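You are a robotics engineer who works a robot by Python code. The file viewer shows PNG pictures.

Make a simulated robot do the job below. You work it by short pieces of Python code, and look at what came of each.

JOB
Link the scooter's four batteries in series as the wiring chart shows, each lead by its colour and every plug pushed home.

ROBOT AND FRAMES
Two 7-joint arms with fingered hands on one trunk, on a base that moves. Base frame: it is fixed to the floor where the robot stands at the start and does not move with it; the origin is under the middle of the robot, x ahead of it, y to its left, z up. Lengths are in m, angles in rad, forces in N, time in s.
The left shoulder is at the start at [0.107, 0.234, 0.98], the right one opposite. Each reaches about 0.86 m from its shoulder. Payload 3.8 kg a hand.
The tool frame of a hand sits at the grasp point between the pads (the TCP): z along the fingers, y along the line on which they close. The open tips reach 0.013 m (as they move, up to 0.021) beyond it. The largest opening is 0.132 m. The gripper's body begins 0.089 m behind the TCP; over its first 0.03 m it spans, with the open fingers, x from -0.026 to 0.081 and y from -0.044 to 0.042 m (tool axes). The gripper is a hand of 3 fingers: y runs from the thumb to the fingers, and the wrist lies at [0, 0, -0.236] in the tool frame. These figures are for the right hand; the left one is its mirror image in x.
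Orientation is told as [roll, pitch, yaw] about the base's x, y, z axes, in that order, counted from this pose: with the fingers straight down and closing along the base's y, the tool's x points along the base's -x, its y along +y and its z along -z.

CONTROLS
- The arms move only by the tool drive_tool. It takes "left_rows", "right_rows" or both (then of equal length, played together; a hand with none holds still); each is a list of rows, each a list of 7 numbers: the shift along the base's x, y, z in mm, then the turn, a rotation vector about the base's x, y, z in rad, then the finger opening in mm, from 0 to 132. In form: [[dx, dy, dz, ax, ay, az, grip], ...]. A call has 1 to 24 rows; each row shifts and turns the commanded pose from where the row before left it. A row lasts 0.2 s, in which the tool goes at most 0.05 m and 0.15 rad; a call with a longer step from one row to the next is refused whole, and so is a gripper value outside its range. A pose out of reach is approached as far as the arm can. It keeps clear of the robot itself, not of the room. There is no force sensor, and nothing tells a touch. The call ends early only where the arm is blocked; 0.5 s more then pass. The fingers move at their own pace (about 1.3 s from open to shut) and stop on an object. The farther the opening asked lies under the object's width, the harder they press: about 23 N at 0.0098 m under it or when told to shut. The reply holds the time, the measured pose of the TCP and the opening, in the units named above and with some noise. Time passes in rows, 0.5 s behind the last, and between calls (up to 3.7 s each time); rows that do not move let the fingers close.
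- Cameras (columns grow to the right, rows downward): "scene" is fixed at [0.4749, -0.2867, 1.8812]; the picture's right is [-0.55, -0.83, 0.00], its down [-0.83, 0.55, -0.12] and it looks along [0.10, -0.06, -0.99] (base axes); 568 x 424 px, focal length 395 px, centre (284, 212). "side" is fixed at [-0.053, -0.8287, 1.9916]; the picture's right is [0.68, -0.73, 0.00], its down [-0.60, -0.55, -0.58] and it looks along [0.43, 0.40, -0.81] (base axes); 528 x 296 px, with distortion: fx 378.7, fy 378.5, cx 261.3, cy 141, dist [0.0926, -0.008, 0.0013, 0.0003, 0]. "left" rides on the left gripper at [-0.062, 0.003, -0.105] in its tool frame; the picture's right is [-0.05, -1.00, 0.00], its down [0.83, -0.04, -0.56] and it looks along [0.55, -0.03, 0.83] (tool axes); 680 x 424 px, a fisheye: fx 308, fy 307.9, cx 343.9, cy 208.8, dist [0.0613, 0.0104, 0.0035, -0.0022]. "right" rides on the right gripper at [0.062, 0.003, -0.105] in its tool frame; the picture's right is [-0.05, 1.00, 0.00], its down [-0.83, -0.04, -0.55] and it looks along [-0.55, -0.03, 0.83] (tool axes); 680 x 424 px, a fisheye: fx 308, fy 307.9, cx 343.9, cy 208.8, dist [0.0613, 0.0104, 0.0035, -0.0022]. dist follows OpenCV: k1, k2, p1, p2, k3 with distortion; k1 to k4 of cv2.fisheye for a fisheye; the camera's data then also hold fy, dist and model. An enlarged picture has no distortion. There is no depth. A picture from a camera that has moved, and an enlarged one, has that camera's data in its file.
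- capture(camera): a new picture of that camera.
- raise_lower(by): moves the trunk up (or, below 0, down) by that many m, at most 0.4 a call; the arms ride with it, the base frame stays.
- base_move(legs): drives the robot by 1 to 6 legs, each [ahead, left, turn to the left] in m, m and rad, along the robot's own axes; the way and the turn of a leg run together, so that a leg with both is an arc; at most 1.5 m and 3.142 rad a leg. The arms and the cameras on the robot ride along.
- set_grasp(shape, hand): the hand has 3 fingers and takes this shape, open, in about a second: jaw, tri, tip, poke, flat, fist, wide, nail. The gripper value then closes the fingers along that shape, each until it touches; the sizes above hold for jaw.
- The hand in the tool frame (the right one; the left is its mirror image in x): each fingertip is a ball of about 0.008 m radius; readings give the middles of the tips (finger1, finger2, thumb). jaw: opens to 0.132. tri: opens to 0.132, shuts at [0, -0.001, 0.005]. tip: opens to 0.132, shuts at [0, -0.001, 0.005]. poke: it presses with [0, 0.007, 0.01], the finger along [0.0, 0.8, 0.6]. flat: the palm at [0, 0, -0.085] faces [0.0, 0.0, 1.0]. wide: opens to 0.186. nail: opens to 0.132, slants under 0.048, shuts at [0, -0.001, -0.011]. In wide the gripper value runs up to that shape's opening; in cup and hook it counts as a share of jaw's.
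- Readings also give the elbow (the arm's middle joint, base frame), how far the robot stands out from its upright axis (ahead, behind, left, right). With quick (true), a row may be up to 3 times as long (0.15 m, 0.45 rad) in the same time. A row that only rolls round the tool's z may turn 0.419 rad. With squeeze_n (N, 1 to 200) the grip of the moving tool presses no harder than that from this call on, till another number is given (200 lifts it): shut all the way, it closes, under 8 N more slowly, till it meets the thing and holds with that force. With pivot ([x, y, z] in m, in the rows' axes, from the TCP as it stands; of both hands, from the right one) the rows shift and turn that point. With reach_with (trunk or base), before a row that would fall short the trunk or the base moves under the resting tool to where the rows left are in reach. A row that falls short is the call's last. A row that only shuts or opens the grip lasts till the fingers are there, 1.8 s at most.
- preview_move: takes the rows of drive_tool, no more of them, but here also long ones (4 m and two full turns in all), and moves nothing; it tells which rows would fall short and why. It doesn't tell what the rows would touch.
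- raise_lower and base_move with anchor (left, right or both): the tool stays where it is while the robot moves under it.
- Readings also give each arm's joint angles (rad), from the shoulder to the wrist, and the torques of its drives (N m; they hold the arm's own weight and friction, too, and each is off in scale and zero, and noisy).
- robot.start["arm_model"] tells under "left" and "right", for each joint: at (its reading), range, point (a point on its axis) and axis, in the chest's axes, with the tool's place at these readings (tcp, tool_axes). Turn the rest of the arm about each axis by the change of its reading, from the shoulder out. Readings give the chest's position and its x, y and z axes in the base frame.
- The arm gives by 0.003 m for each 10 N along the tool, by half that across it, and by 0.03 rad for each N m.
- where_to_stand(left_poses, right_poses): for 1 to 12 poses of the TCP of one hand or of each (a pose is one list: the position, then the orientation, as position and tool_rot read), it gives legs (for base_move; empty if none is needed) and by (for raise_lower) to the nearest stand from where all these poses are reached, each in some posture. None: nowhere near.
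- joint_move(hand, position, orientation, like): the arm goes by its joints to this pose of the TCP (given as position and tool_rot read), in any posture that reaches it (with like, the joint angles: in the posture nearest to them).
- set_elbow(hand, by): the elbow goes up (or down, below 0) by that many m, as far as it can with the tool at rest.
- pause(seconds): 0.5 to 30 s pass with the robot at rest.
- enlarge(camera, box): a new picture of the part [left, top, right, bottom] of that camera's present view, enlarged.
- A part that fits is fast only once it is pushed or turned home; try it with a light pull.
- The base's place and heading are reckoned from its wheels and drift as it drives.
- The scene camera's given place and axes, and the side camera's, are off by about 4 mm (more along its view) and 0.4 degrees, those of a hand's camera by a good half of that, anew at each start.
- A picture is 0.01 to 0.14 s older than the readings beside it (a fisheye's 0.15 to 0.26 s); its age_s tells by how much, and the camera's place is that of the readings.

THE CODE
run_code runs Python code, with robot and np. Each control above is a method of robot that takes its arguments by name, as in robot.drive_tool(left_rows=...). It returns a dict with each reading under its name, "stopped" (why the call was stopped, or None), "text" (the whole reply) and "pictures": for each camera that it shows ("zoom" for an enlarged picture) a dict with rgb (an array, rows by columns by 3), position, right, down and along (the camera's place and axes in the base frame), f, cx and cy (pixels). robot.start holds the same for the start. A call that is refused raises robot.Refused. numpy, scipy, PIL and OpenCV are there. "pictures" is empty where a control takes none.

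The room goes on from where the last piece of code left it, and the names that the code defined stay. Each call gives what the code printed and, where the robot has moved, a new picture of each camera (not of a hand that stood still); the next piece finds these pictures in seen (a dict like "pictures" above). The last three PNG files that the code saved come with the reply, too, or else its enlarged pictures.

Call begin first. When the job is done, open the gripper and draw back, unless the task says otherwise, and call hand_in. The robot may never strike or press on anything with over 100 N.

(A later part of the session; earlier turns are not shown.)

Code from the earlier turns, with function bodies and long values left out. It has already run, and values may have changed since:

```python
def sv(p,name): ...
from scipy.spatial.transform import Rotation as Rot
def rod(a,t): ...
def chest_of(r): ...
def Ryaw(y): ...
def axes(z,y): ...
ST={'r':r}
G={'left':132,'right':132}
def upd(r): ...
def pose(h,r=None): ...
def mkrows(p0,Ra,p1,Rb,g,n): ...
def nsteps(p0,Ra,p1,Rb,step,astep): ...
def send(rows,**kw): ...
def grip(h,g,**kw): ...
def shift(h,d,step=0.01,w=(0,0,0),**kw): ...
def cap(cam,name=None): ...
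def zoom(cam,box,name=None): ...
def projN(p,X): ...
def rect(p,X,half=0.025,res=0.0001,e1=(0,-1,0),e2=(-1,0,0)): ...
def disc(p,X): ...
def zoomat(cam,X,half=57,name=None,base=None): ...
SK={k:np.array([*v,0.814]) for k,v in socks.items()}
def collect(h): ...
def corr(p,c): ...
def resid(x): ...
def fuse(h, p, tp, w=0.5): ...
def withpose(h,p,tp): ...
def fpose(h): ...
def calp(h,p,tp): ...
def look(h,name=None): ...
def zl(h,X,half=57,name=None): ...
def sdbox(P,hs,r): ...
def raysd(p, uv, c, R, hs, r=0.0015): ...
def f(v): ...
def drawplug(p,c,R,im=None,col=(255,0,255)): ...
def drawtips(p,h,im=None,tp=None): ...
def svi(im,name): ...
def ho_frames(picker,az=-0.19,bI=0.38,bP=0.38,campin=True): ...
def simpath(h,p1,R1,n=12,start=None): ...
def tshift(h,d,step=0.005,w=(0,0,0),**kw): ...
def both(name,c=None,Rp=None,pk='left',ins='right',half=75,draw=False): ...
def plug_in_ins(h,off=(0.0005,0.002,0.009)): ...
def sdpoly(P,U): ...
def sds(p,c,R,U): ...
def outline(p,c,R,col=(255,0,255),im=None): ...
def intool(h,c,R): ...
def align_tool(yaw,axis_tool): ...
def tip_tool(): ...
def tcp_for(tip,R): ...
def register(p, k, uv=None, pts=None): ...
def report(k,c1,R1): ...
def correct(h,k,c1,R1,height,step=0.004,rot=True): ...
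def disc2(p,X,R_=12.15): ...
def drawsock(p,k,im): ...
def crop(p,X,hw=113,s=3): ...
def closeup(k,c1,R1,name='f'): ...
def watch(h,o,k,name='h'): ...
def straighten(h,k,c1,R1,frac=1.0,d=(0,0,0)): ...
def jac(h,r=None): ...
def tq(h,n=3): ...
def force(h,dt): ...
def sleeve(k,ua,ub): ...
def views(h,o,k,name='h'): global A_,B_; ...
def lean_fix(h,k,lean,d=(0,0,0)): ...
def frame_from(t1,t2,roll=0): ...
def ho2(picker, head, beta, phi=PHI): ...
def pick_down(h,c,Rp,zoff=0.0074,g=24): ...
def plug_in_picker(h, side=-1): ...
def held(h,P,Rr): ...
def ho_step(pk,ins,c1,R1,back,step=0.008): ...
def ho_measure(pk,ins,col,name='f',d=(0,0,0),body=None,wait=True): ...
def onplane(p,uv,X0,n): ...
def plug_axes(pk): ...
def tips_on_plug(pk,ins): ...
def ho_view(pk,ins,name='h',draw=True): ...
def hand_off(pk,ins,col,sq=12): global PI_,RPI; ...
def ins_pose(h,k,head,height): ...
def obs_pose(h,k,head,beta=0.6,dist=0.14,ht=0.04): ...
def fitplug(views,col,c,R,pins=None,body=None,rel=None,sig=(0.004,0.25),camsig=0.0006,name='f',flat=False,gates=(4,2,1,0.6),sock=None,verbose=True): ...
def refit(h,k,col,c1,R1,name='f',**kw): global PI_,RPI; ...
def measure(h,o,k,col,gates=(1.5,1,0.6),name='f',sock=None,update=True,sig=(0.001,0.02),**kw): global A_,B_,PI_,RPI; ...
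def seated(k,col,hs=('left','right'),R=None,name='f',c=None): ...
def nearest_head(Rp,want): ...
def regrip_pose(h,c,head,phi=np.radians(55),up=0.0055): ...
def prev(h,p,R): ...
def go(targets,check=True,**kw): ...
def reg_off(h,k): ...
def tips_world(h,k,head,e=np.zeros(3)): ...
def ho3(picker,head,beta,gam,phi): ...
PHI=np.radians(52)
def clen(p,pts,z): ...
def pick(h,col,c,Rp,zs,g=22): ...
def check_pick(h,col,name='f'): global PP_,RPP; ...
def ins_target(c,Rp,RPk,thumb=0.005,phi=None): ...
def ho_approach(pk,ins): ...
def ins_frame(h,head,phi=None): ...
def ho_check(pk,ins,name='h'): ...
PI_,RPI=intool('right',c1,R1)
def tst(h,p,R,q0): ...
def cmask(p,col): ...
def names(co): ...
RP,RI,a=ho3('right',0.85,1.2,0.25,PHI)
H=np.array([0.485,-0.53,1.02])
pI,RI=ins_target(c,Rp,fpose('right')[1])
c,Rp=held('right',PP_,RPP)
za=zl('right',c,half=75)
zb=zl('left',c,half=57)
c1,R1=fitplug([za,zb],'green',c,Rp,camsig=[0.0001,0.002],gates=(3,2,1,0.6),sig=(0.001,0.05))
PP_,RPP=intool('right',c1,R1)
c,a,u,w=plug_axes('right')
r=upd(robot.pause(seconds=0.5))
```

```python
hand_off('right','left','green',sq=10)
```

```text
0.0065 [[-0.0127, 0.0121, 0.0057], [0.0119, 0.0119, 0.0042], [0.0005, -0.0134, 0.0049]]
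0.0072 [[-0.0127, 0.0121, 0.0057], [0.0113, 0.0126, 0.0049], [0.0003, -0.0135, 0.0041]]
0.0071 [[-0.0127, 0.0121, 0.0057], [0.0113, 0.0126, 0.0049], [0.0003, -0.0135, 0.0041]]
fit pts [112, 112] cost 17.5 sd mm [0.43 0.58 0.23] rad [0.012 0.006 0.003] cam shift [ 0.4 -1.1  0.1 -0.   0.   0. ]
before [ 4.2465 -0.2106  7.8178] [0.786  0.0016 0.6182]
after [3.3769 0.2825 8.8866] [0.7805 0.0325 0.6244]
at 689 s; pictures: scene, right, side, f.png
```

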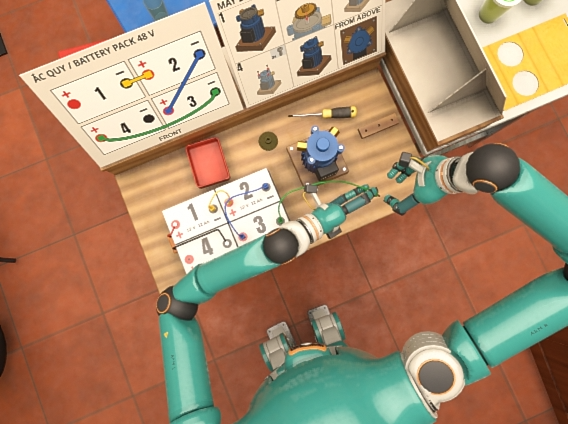

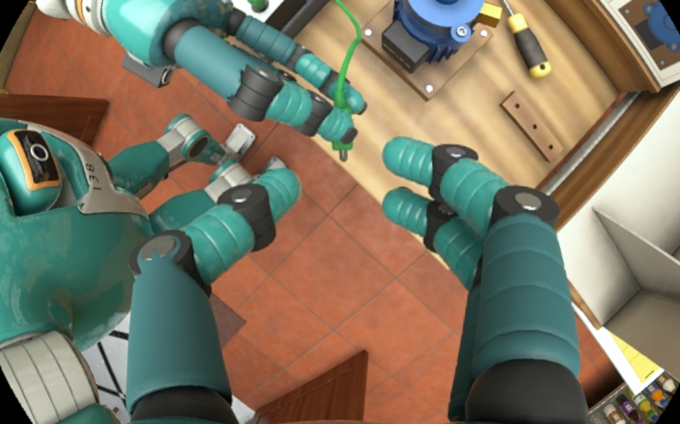

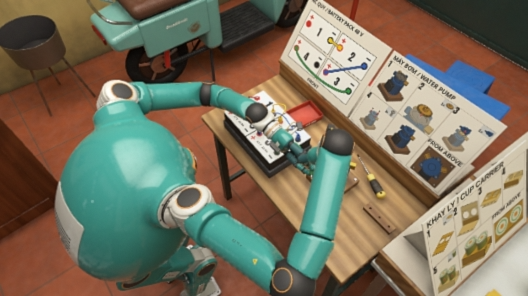

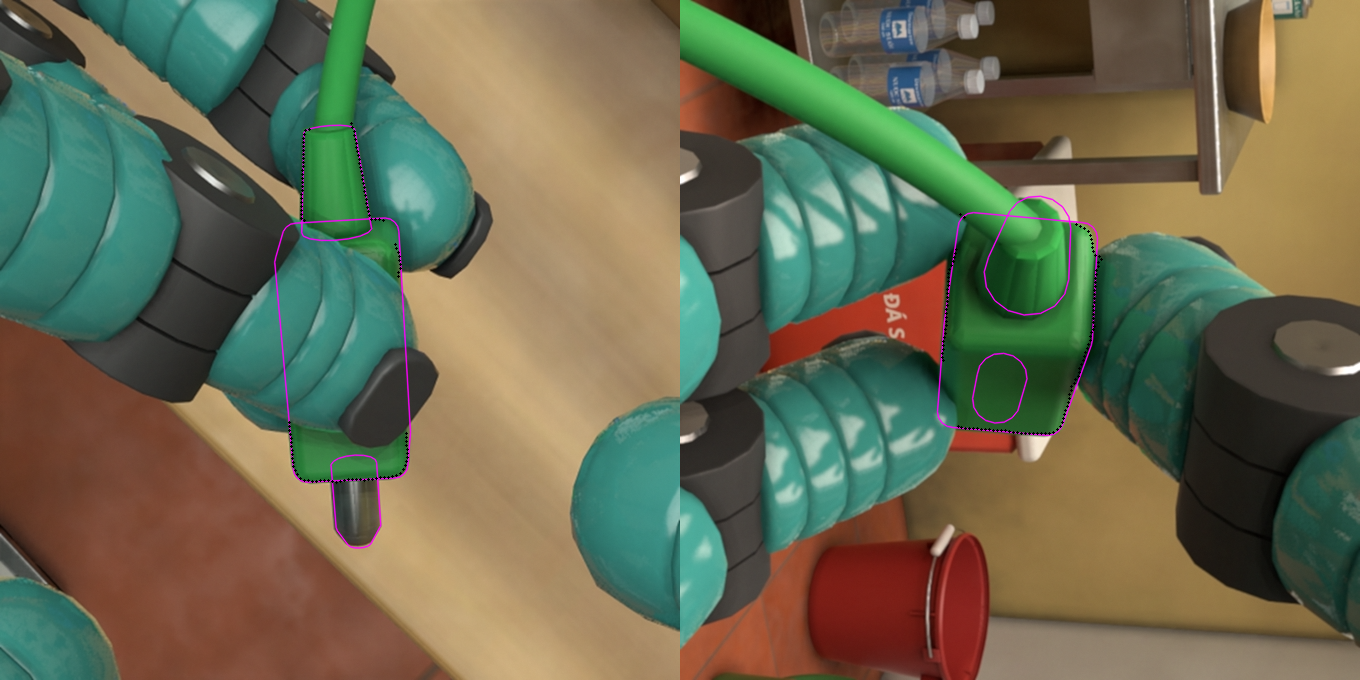

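```python
HD=-1.45
pt,Ri=ins_pose('left','4+',HD,0.0); offA=-Ri@PI_
Rst=fpose('left')[1]; wv=Rot.from_matrix(Ri@Rst.T).as_rotvec()
G['right']=40
go({'right':([0.44,-0.60,1.08],None)})
for P,fr in (((0.495,-0.48,1.045),0.35),((0.52,-0.41,1.07),0.75),((0.55,-0.30,1.08),1.0),((0.578,-0.19,1.05),1.0)):
    Rk=Rot.from_rotvec(wv*fr).as_matrix()@Rst
    go({'left':(np.array(P)-Rk@PI_,Rk)},step=0.012,astep=0.07)
upd(robot.pause(seconds=0.5)); print(ST['r']['left_joint angles'],ST['r']['left_opening'],ST['r']['left_fingertips'])
c=zoomat('scene',[0.62,-0.22,0.92],half=80); sv(c,'c.png')
s=zoomat('side',[0.62,-0.22,0.92],half=70); sv(s,'s.png')
```

```text
[1.484, 1.333, -0.588, 2.143, -1.279, 1.018, -1.63] 0.0071 [[-0.0127, 0.0121, 0.0057], [0.0113, 0.0126, 0.0049], [0.0003, -0.0135, 0.0041]]
at 699 s; pictures: scene, right, left, side, c.png, s.png
```

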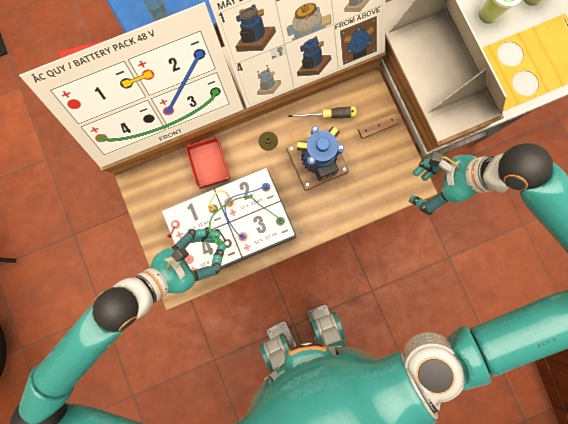

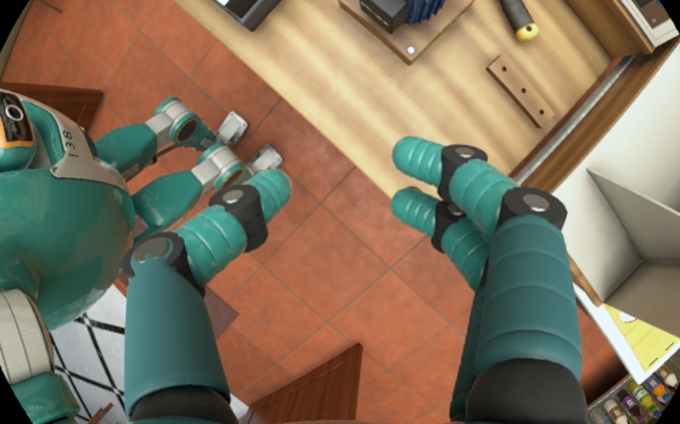

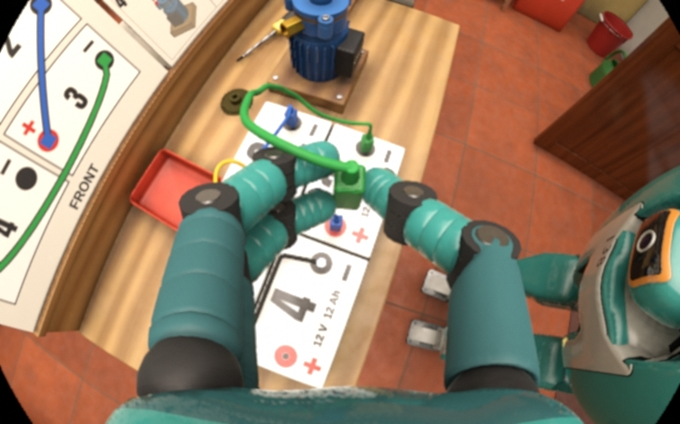

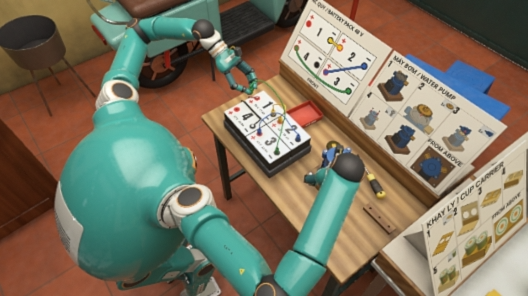

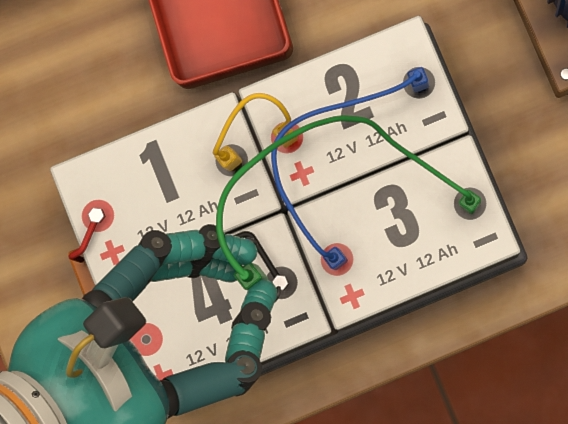

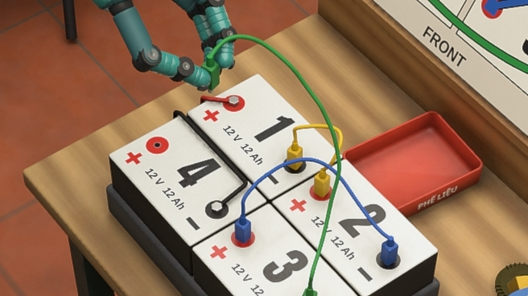

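```python
go({'left':(np.array([0.595,-0.115,0.985])+offA,Ri)},step=0.01)
pt,Rt=ins_pose('left','4+',HD,0.035)
go({'left':(pt,Rt)},step=0.008,quiet=False); upd(robot.pause(seconds=0.5))
c=zoomat('scene',[0.62,-0.2,0.88],half=80); sv(c,'c.png')
s=zoomat('side',[0.62,-0.2,0.88],half=70); sv(s,'s.png')
print(prev('right',np.array([0.43,-0.42,0.98]),Ryaw(-0.8))[:150])
qR=np.array([1.894, 1.422, -1.229, 2.403, 1.785, -1.506, -0.941]); ch=chest_of(ST['r'])
for P,yw in (((0.474,-0.15,0.865),0.45),((0.48,-0.16,0.865),0.55),((0.47,-0.13,0.865),0.35)): print(tst('right',P,Ryaw(yw),qR))
```

```text
left at [ 0.6078 -0.071   0.9053] err mm [ 0.6 -0.3 -0.3] rad [ 0.004 -0.001 -0.003] q [0.86, 1.52, -0.46, 2.06, -1.06, 0.81, -2.31] open 0.0071
every row is in reach
[2.06, 0.47, -1.38, 1.87, 1.63, -1.48, -0.37] e0.0000 m0.52
[2.05, 0.5, -1.37, 1.87, 1.63, -1.49, -0.5] e0.0000 m0.52
[2.08, 0.41, -1.38, 1.83, 1.63, -1.48, -0.25] e0.0000 m0.53
at 706 s; pictures: scene, left, side, c.png, s.png
```

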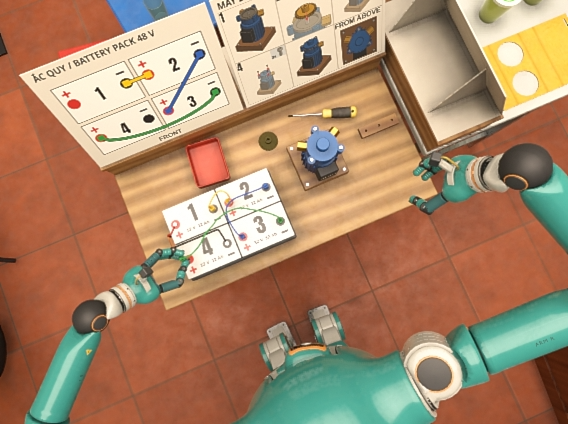

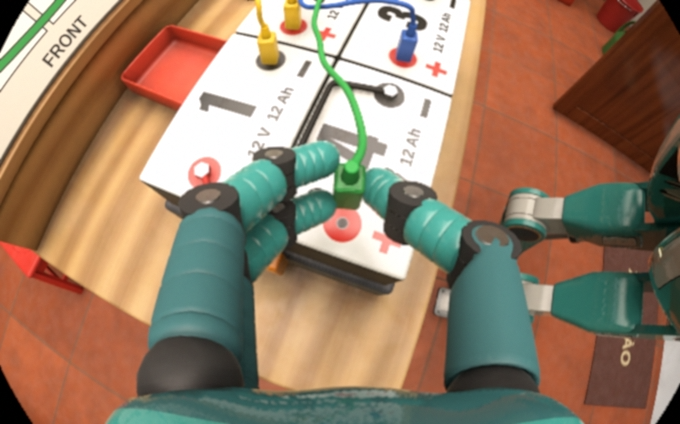

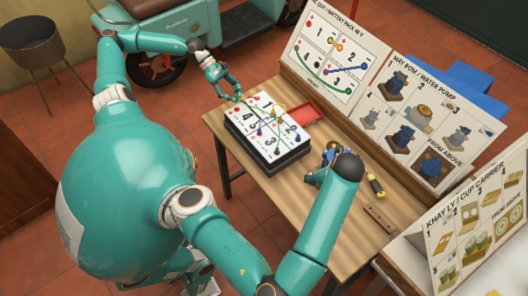

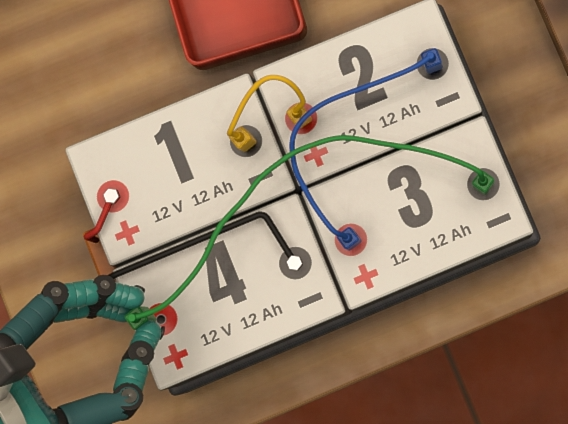

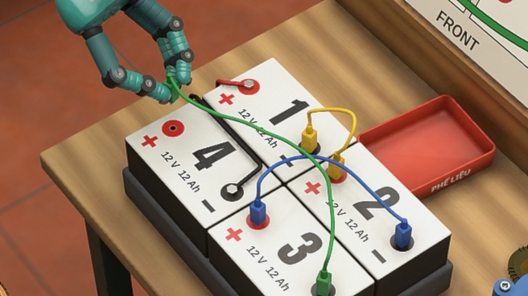

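```python
G['right']=80
go({'right':([0.43,-0.44,1.0],Ryaw(-0.8))})
go({'right':([0.44,-0.28,0.95],Ryaw(0.3))})
go({'right':([0.465,-0.16,0.92],Ryaw(0.45))})
go({'right':([0.472,-0.152,0.868],Ryaw(0.45))},step=0.015,quiet=False)
pt,Rt=ins_pose('left','4+',HD,0.012)
go({'left':(pt,Rt)},step=0.006)
c1,R1=measure('left','right','4+','green',gates=(2.5,1.5,1,0.6),sig=(0.002,0.08))
tips_world('left','4+',HD)
```

```text
right at [ 0.4714 -0.1522  0.8695] err mm [-0.6 -0.2  1.5] rad [0.006 0.003 0.004] q [2.0, 0.47, -1.32, 1.88, 1.6, -1.54, -0.38] open 0.0793
  disc n 180 of 180 res 0.03
  reg 4+ [ 0.02 -0.97 -0.71]
  disc n 80 of 81 res 0.03
  reg 4+ [ 0.64 -0.48  0.13]
fit pts [110, 93] cost 12.5 sd mm [0.27 0.24 0.32] rad [0.012 0.005 0.004] cam shift [ 0.1 -0.2 -0.  -0.1  0.2 -0. ]
tip-socket mm [ 1.02 -0.17 11.86] axis [-0.025 -0.008 -1.   ] tilt deg 1.5
in hand [2.  0.5 7.2] [0.78  0.009 0.625] 0.0071 tq [9.09, 10.17, 8.68, -0.37, 0.77, -0.61, -0.24] tcp [ 0.608  -0.0706  0.8802]
[[-0.0127, 0.0121, 0.0057], [0.0113, 0.0126, 0.0049], [0.0003, -0.0135, 0.0041]]
tips (height, along, left) mm [[46.6, 7.6, 13.0], [28.3, -7.9, 13.0], [38.3, -1.8, -12.8]]
at 717 s; pictures: scene, right, left, side, f.png
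```

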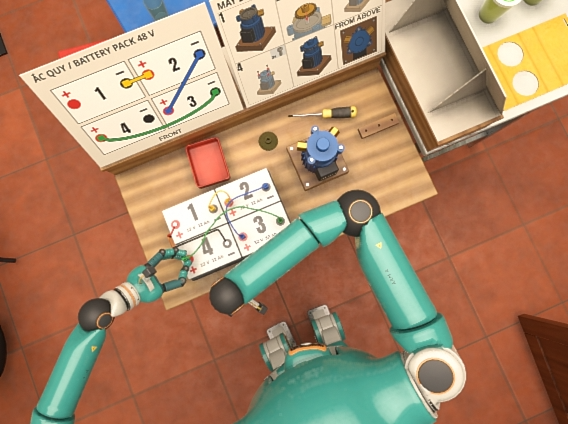

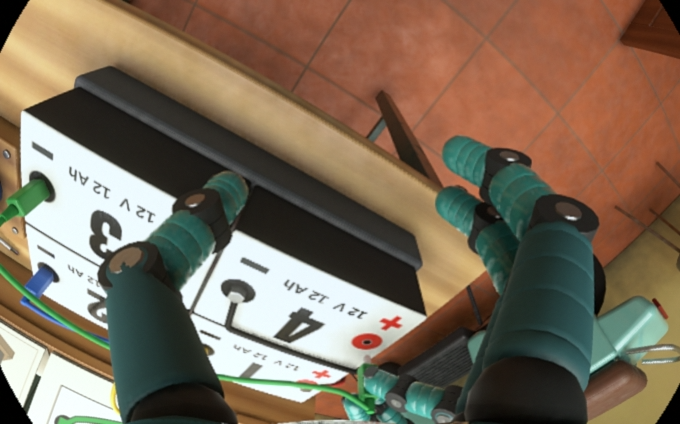

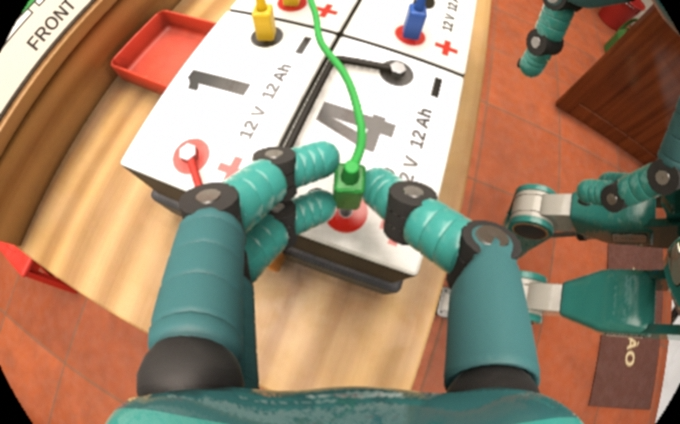

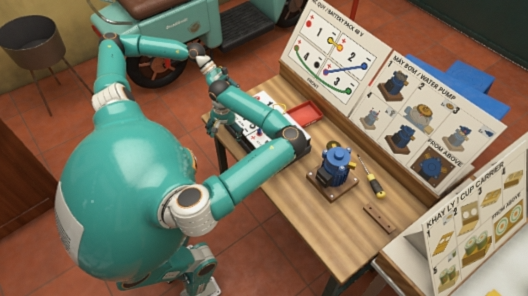

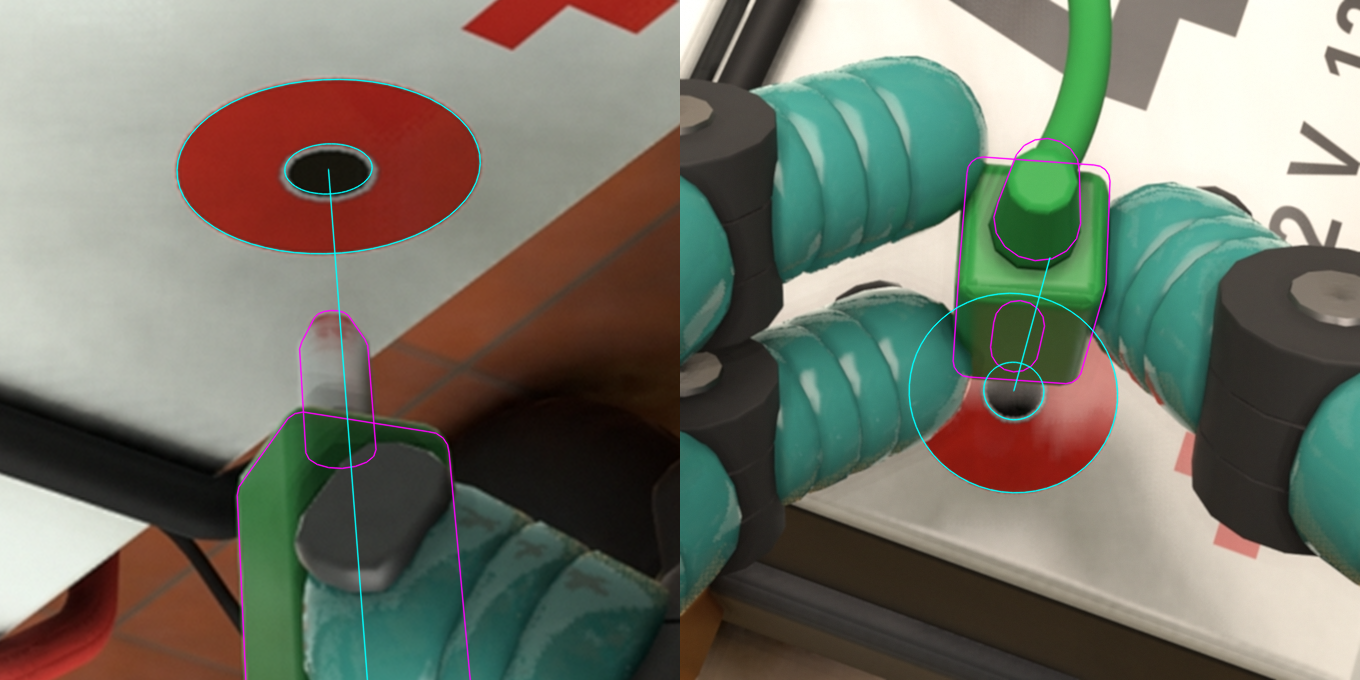

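```python
correct('left','4+',c1,R1,0.003,step=0.003)
c1,R1=measure('left','right','4+','green',gates=(1.5,1,0.6),sig=(0.002,0.05))
tips_world('left','4+',HD)
```

```text
disc n 168 of 172 res 0.04
  reg 4+ [ 0.09 -0.77 -0.45]
  disc n 78 of 79 res 0.04
  reg 4+ [ 0.43 -0.11  0.04]
fit pts [94, 109] cost 17.3 sd mm [0.27 0.24 0.34] rad [0.011 0.005 0.005] cam shift [ 0.1 -0.3 -0.  -0.1  0.3  0. ]
tip-socket mm [-0.32 -1.04  4.41] axis [ 0.008  0.003 -1.   ] tilt deg 0.5
in hand [2.3 0.5 7.5] [0.781 0.015 0.625] 0.0071 tq [9.61, 10.9, 8.43, -0.24, 0.64, -0.63, -0.23] tcp [ 0.606  -0.0722  0.8733]
[[-0.0127, 0.0121, 0.0057], [0.0113, 0.0126, 0.0049], [0.0003, -0.0135, 0.0041]]
tips (height, along, left) mm [[39.9, 9.0, 10.7], [21.7, -6.7, 11.1], [31.0, -0.5, -15.0]]
at 719 s; pictures: scene, left, side, f.png
```

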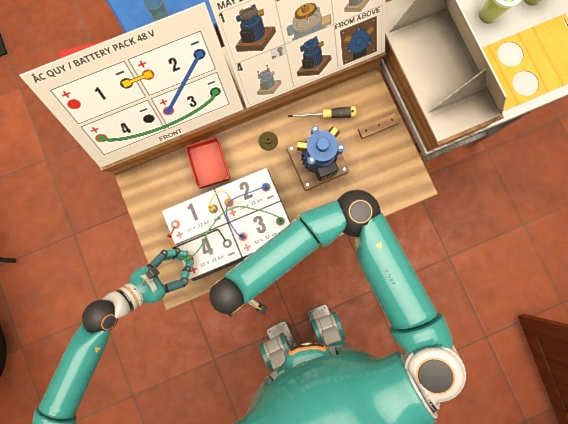

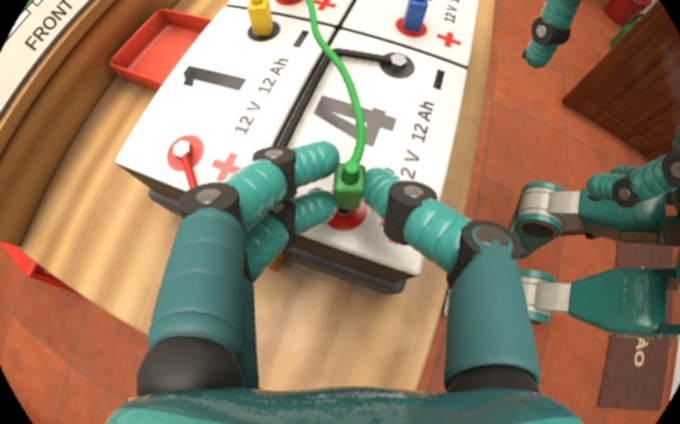

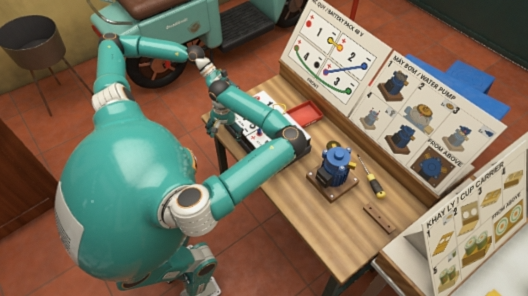

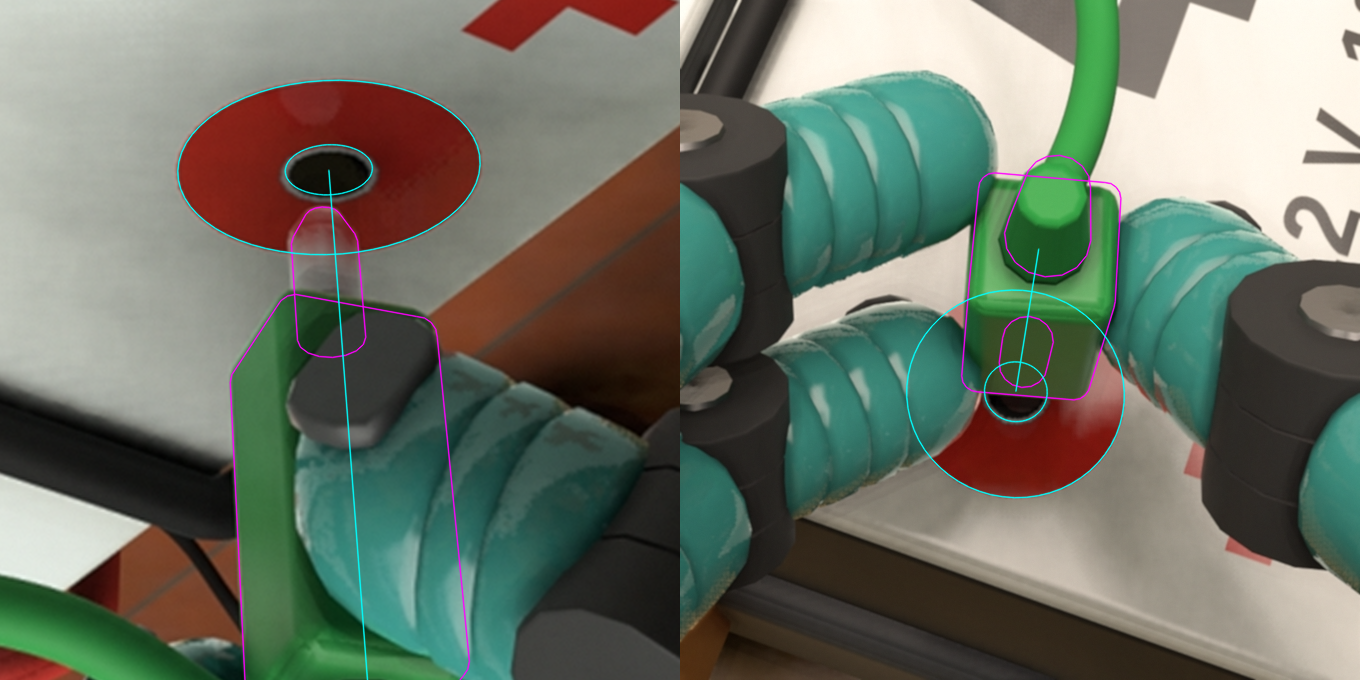

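```python
shift('left',[0.0003,0.0011,-0.0025],step=0.002); upd(robot.pause(seconds=0.5))
shift('left',[0,0,-0.0055],step=0.002)
c1,R1=measure('left','right','4+','green',gates=(1.5,1,0.6),sig=(0.002,0.05))
tips_world('left','4+',HD)
```

```text
disc n 146 of 147 res 0.05
  reg 4+ [ 0.09 -0.76 -0.45]
  disc n 63 of 64 res 0.03
  reg 4+ [-0.29  0.01 -0.  ]
fit pts [90, 104] cost 16.7 sd mm [0.27 0.24 0.34] rad [0.011 0.005 0.005] cam shift [ 0.2 -0.4  0.  -0.2  0.4 -0. ]
tip-socket mm [-0.04  0.04 -1.41] axis [ 0.01  -0.024 -1.   ] tilt deg 1.5
in hand [1.8 0.5 7.2] [0.764 0.014 0.645] 0.0076 tq [8.04, 10.24, 6.78, -0.12, 0.28, -0.09, -0.24] tcp [ 0.6069 -0.0704  0.8669]
[[-0.0122, 0.0124, 0.0049], [0.0116, 0.012, 0.005], [0.0003, -0.0135, 0.0041]]
tips (height, along, left) mm [[33.7, 6.4, 12.1], [15.0, -8.5, 11.6], [24.6, -2.1, -13.9]]
at 721 s; pictures: scene, left, side, f.png
```

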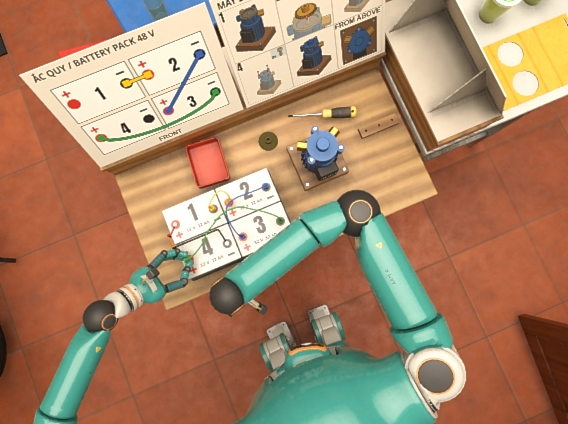

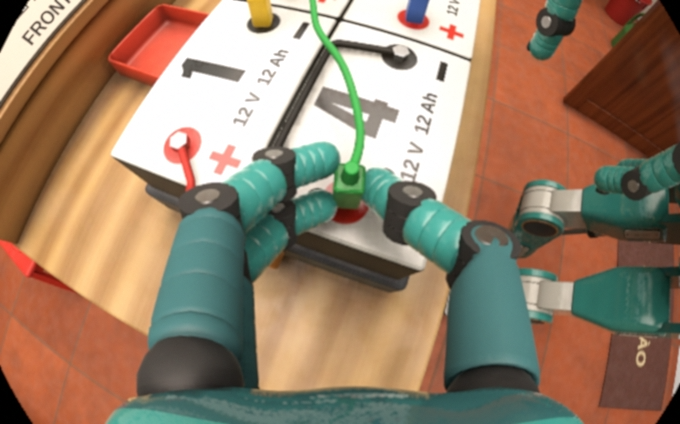

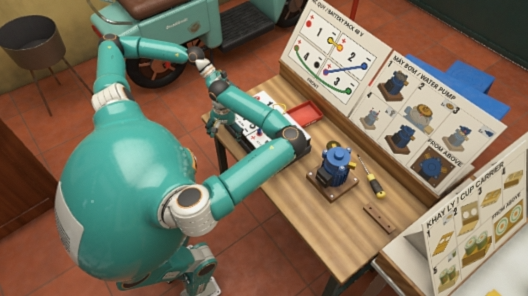

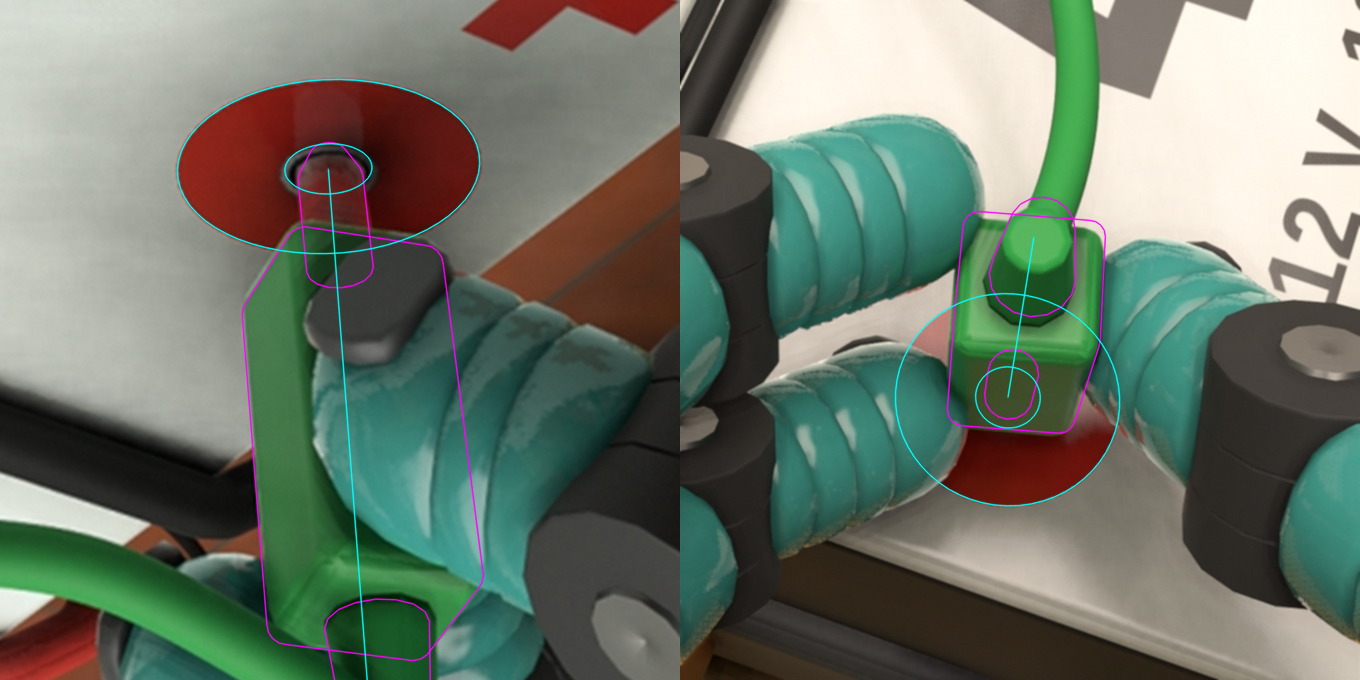

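```python
lean_fix('left','4+',(-R1[0,0],-R1[1,0]))
shift('left',[0,0,-0.004],step=0.0014)
c1,R1=measure('left','right','4+','green',gates=(1.5,1,0.6),sig=(0.002,0.05),sock='4+')
tips_world('left','4+',HD)
```

```text
disc n 140 of 142 res 0.06
  reg 4+ [ 0.11 -0.87 -0.51]
  disc n 60 of 61 res 0.04
  reg 4+ [-0.21 -0.2   0.07]
fit pts [89, 103] cost 15.0 sd mm [0.19 0.18 0.33] rad [0.011 0.005 0.004] cam shift [ 0.2 -0.4 -0.  -0.4  0.3 -0. ]
tip-socket mm [ 0.13  0.08 -3.53] axis [-0.001  0.004 -1.   ] tilt deg 0.2
in hand [1.2 0.7 6.5] [0.767 0.016 0.641] 0.008 tq [5.76, 10.26, 4.5, -0.38, -0.13, 0.66, -0.25] tcp [ 0.6071 -0.0712  0.8639]
[[-0.0122, 0.0124, 0.0049], [0.0116, 0.012, 0.005], [0.0005, -0.0121, 0.0047]]
tips (height, along, left) mm [[30.3, 7.3, 12.3], [12.0, -8.0, 11.6], [21.1, -1.1, -12.4]]
at 723 s; pictures: scene, side, f.png
```

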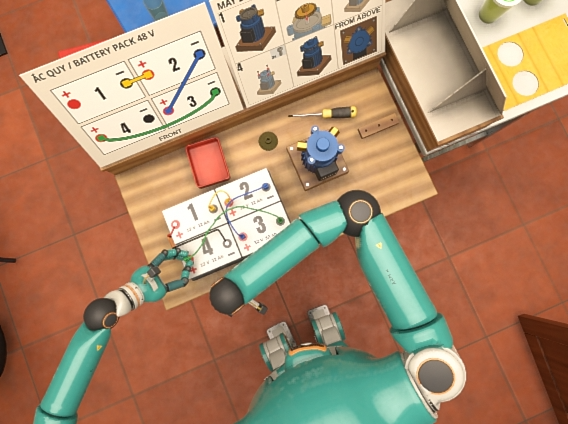

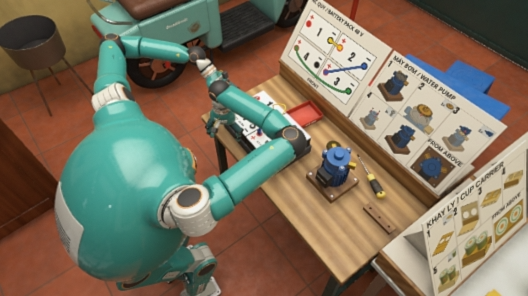

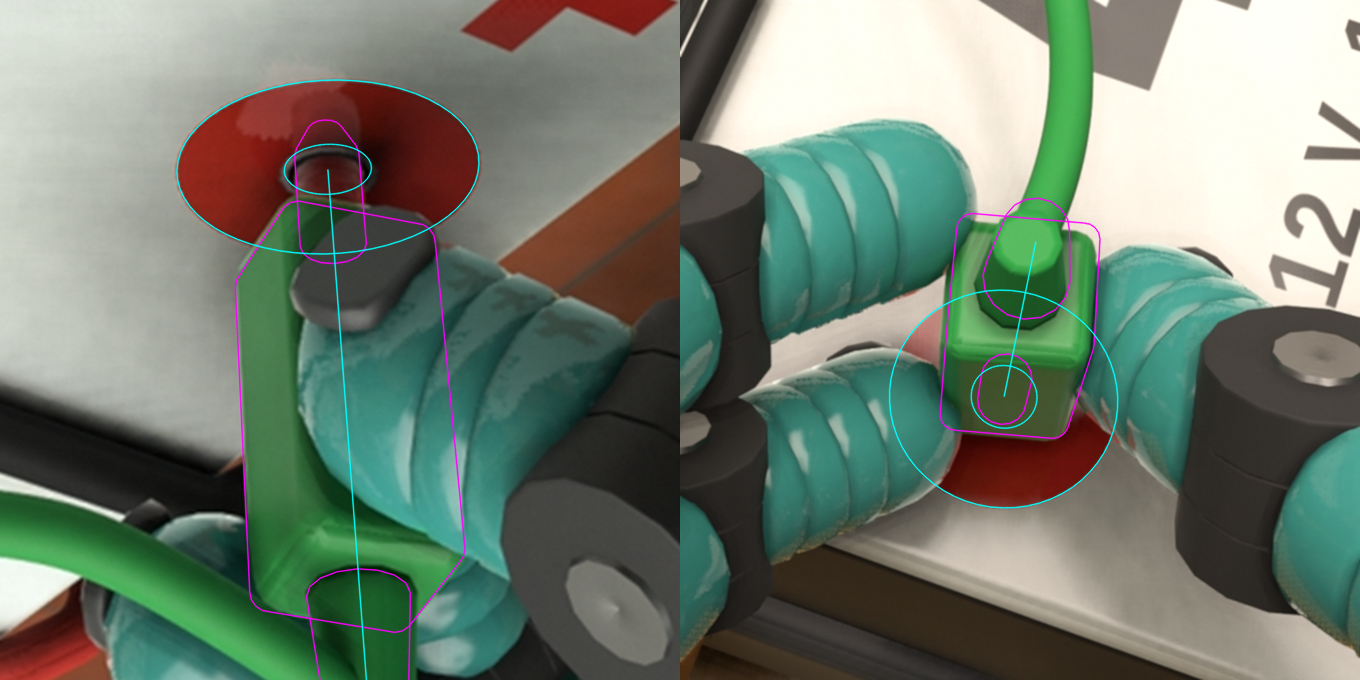

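```python
shift('left',[0,0,-0.0055],step=0.0018)
c1,R1=measure('left','right','4+','green',gates=(1.5,1,0.6),sig=(0.002,0.05),sock='4+')
tips_world('left','4+',HD)
```

```text
disc n 130 of 132 res 0.05
  reg 4+ [-0.19 -0.42 -0.6 ]
  disc n 56 of 60 res 0.06
  reg 4+ [ 0.54 -1.52  0.51]
fit pts [79, 106] cost 15.9 sd mm [0.19 0.18 0.34] rad [0.011 0.005 0.004] cam shift [ 0.3 -0.4  0.1 -0.4  0.5 -0.1]
tip-socket mm [ 0.07 -0.03 -5.1 ] axis [-0.002  0.001 -1.   ] tilt deg 0.2
in hand [0.8 0.6 6.2] [0.768 0.012 0.641] 0.0081 tq [3.22, 10.29, 1.76, -0.61, -0.77, 1.5, -0.23] tcp [ 0.6064 -0.0699  0.8614]
[[-0.0122, 0.0124, 0.0049], [0.0116, 0.012, 0.005], [0.0005, -0.0121, 0.0047]]
tips (height, along, left) mm [[27.8, 5.9, 11.7], [9.5, -9.3, 11.0], [18.6, -2.5, -13.0]]
at 725 s; pictures: scene, side, f.png
```

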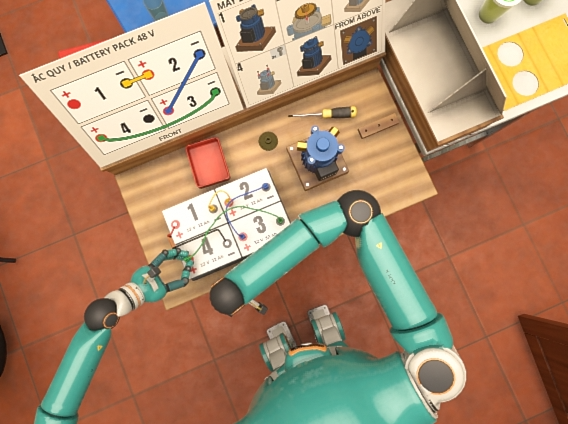

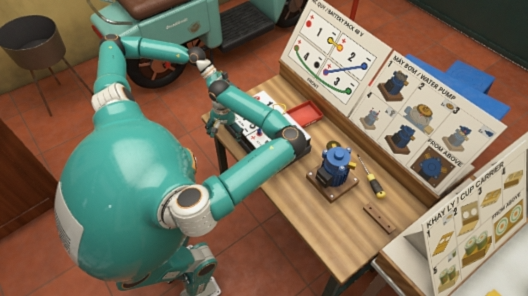

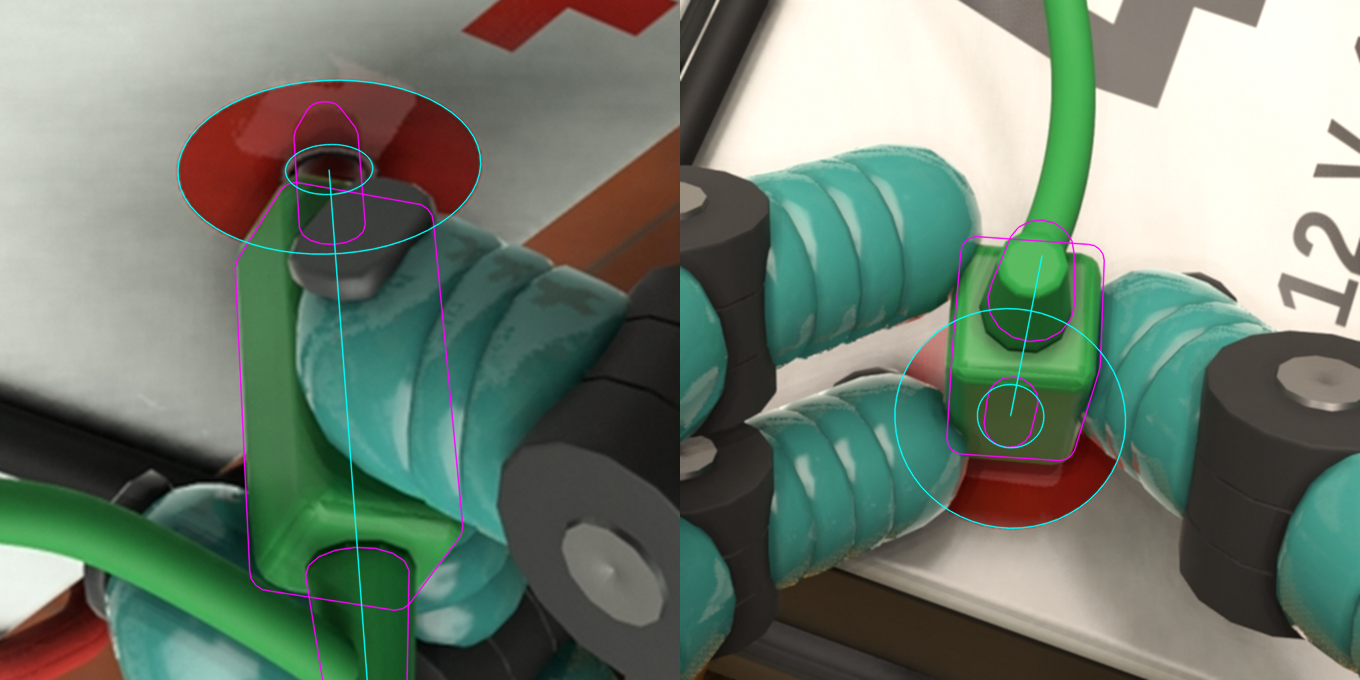

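```python
shift('left',[0,0,-0.002],step=0.001); print(tq('left',1), fpose('left')[0])
shift('left',[0,0,0.0075],step=0.002); print(tq('left',1), fpose('left')[0])
grip('left',20); print(tq('left',1), fpose('left')[0])
PI_=PI_+RPI[:,0]*(-0.001)
c1,R1=measure('left','right','4+','green',gates=(2.5,1.5,1,0.6),sig=(0.003,0.1),sock='4+')
tips_world('left','4+',HD)
```

```text
[ 2.98 10.3   1.76 -0.87 -0.87  1.56 -0.18] [ 0.6073 -0.0708  0.8612]
[10.05 10.61  8.86  0.38  0.87 -0.87 -0.18] [ 0.6066 -0.0707  0.8615]
[ 9.19 10.09  8.3  -0.04  0.6  -0.64 -0.21] [ 0.6056 -0.0708  0.8616]
  disc n 113 of 115 res 0.06
  reg 4+ [-0.55 -0.13 -0.9 ]
  disc n 113 of 113 res 0.04
  reg 4+ [ 1.02 -0.54  0.16]
fit pts [81, 105] cost 40.5 sd mm [0.19 0.18 0.33] rad [0.013 0.006 0.004] cam shift [ 0.5 -0.7  0.3 -0.2  1.4 -0.3]
tip-socket mm [-0.25 -0.42 -6.19] axis [-0.013  0.007 -1.   ] tilt deg 0.8
in hand [1.  0.8 7.2] [0.768 0.007 0.64 ] 0.0185 tq [9.24, 10.31, 8.4, 0.17, 0.62, -0.63, -0.2] tcp [ 0.6056 -0.0708  0.8615]
[[-0.012, 0.0182, 0.005], [0.0116, 0.0179, 0.0057], [-0.0001, -0.0187, 0.0046]]
tips (height, along, left) mm [[27.5, 6.7, 16.6], [9.0, -8.1, 16.0], [19.4, -1.4, -20.4]]
at 730 s; pictures: scene, left, side, f.png
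```

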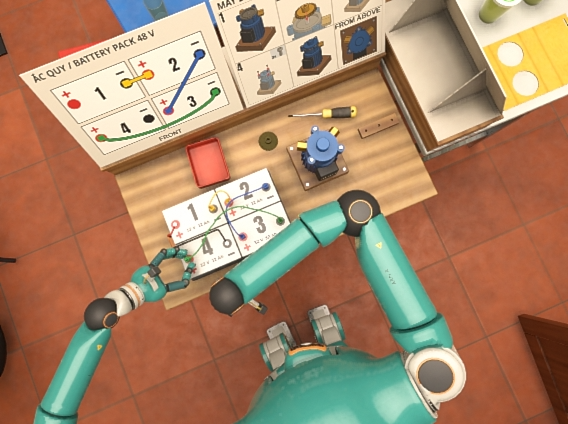

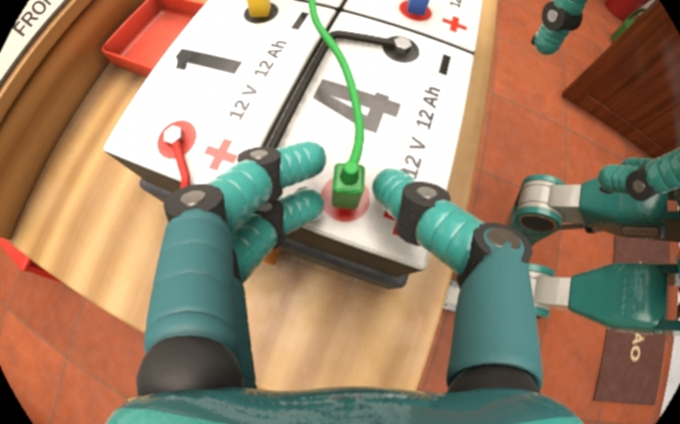

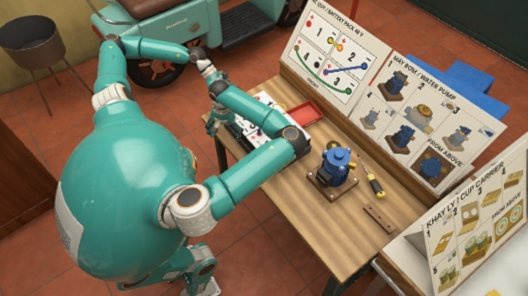

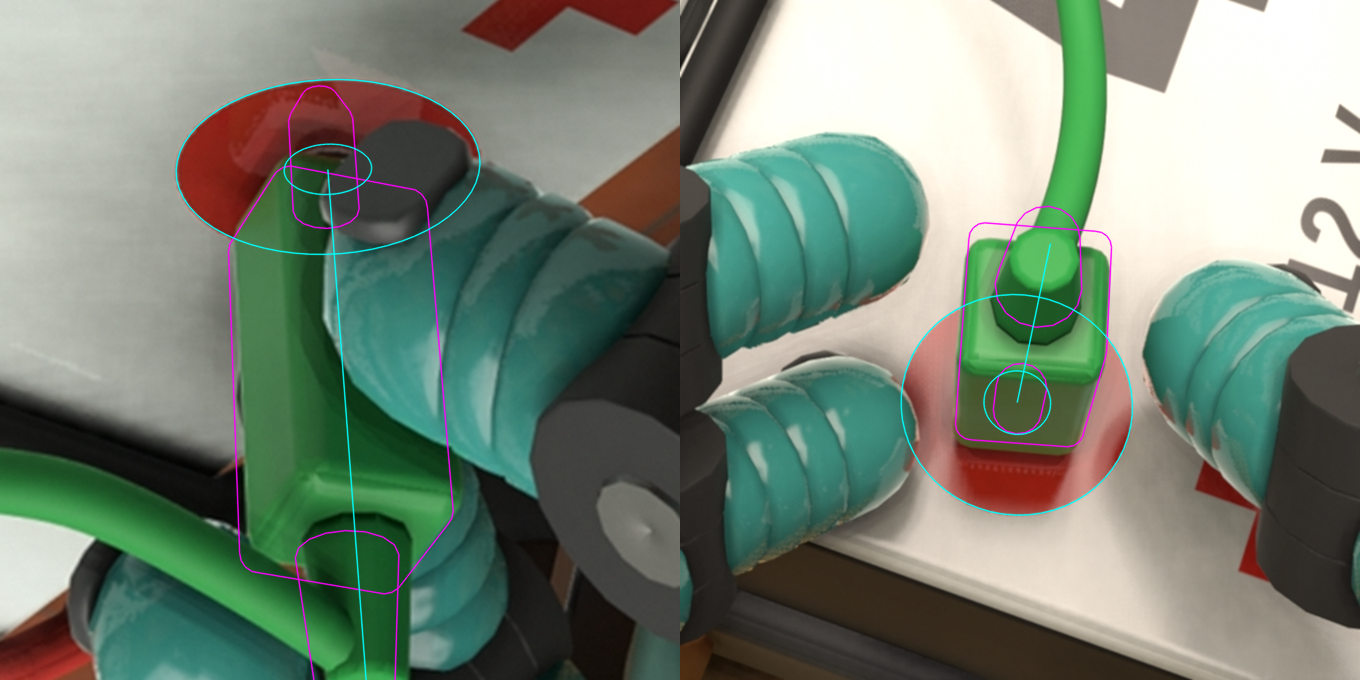

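```python
shift('left',[0.0008,0.0001,0.0032],step=0.002)
r=grip('left',0,squeeze_n=12); print(r['left_opening'],r['left_fingertips'],tq('left',1))
cst=SK['4+']+[0,0,0.0153]; PI_,RPI=intool('left',cst,R1); print(PI_)
shift('left',[0,0,-0.005],step=0.0017); print(tq('left',1), fpose('left')[0])
shift('left',[0,0,-0.005],step=0.0017)
c1,R1=measure('left','right','4+','green',gates=(2.5,1.5,1,0.6),sig=(0.003,0.05),sock='4+')
tips_world('left','4+',HD)
```

```text
0.0088 [[-0.0122, 0.011, 0.004], [0.0117, 0.0123, 0.005], [0.0001, -0.0126, 0.0041]] [ 9.04 10.49  7.91 -0.14  0.51 -0.52 -0.21]
[0.004  0.0001 0.0117]
[ 4.91 10.21  3.36 -0.51 -0.39  0.88 -0.2 ] [ 0.6077 -0.0703  0.8644]
  disc n 131 of 132 res 0.05
  reg 4+ [-0.9   0.34 -1.04]
  disc n 52 of 55 res 0.03
  reg 4+ [-0.49 -0.37  0.13]
fit pts [94, 65] cost 34.7 sd mm [0.2  0.18 0.34] rad [0.015 0.007 0.005] cam shift [ 0.3 -0.3  0.2 -1.1  0.5 -0.2]
tip-socket mm [ 0.47  0.1  -7.98] axis [-0.015  0.032 -0.999] tilt deg 2.0
in hand [2.7 0.2 9.4] [0.789 0.001 0.614] 0.0086 tq [1.64, 10.19, 0.1, -1.01, -1.2, 1.74, -0.19] tcp [ 0.6084 -0.0703  0.8624]
[[-0.0116, 0.011, 0.0042], [0.0116, 0.0126, 0.0051], [0.0001, -0.0119, 0.0048]]
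tips (height, along, left) mm [[28.9, 5.6, 12.2], [10.5, -8.6, 13.6], [19.8, -1.5, -10.8]]
at 735 s; pictures: scene, left, side, f.png
```

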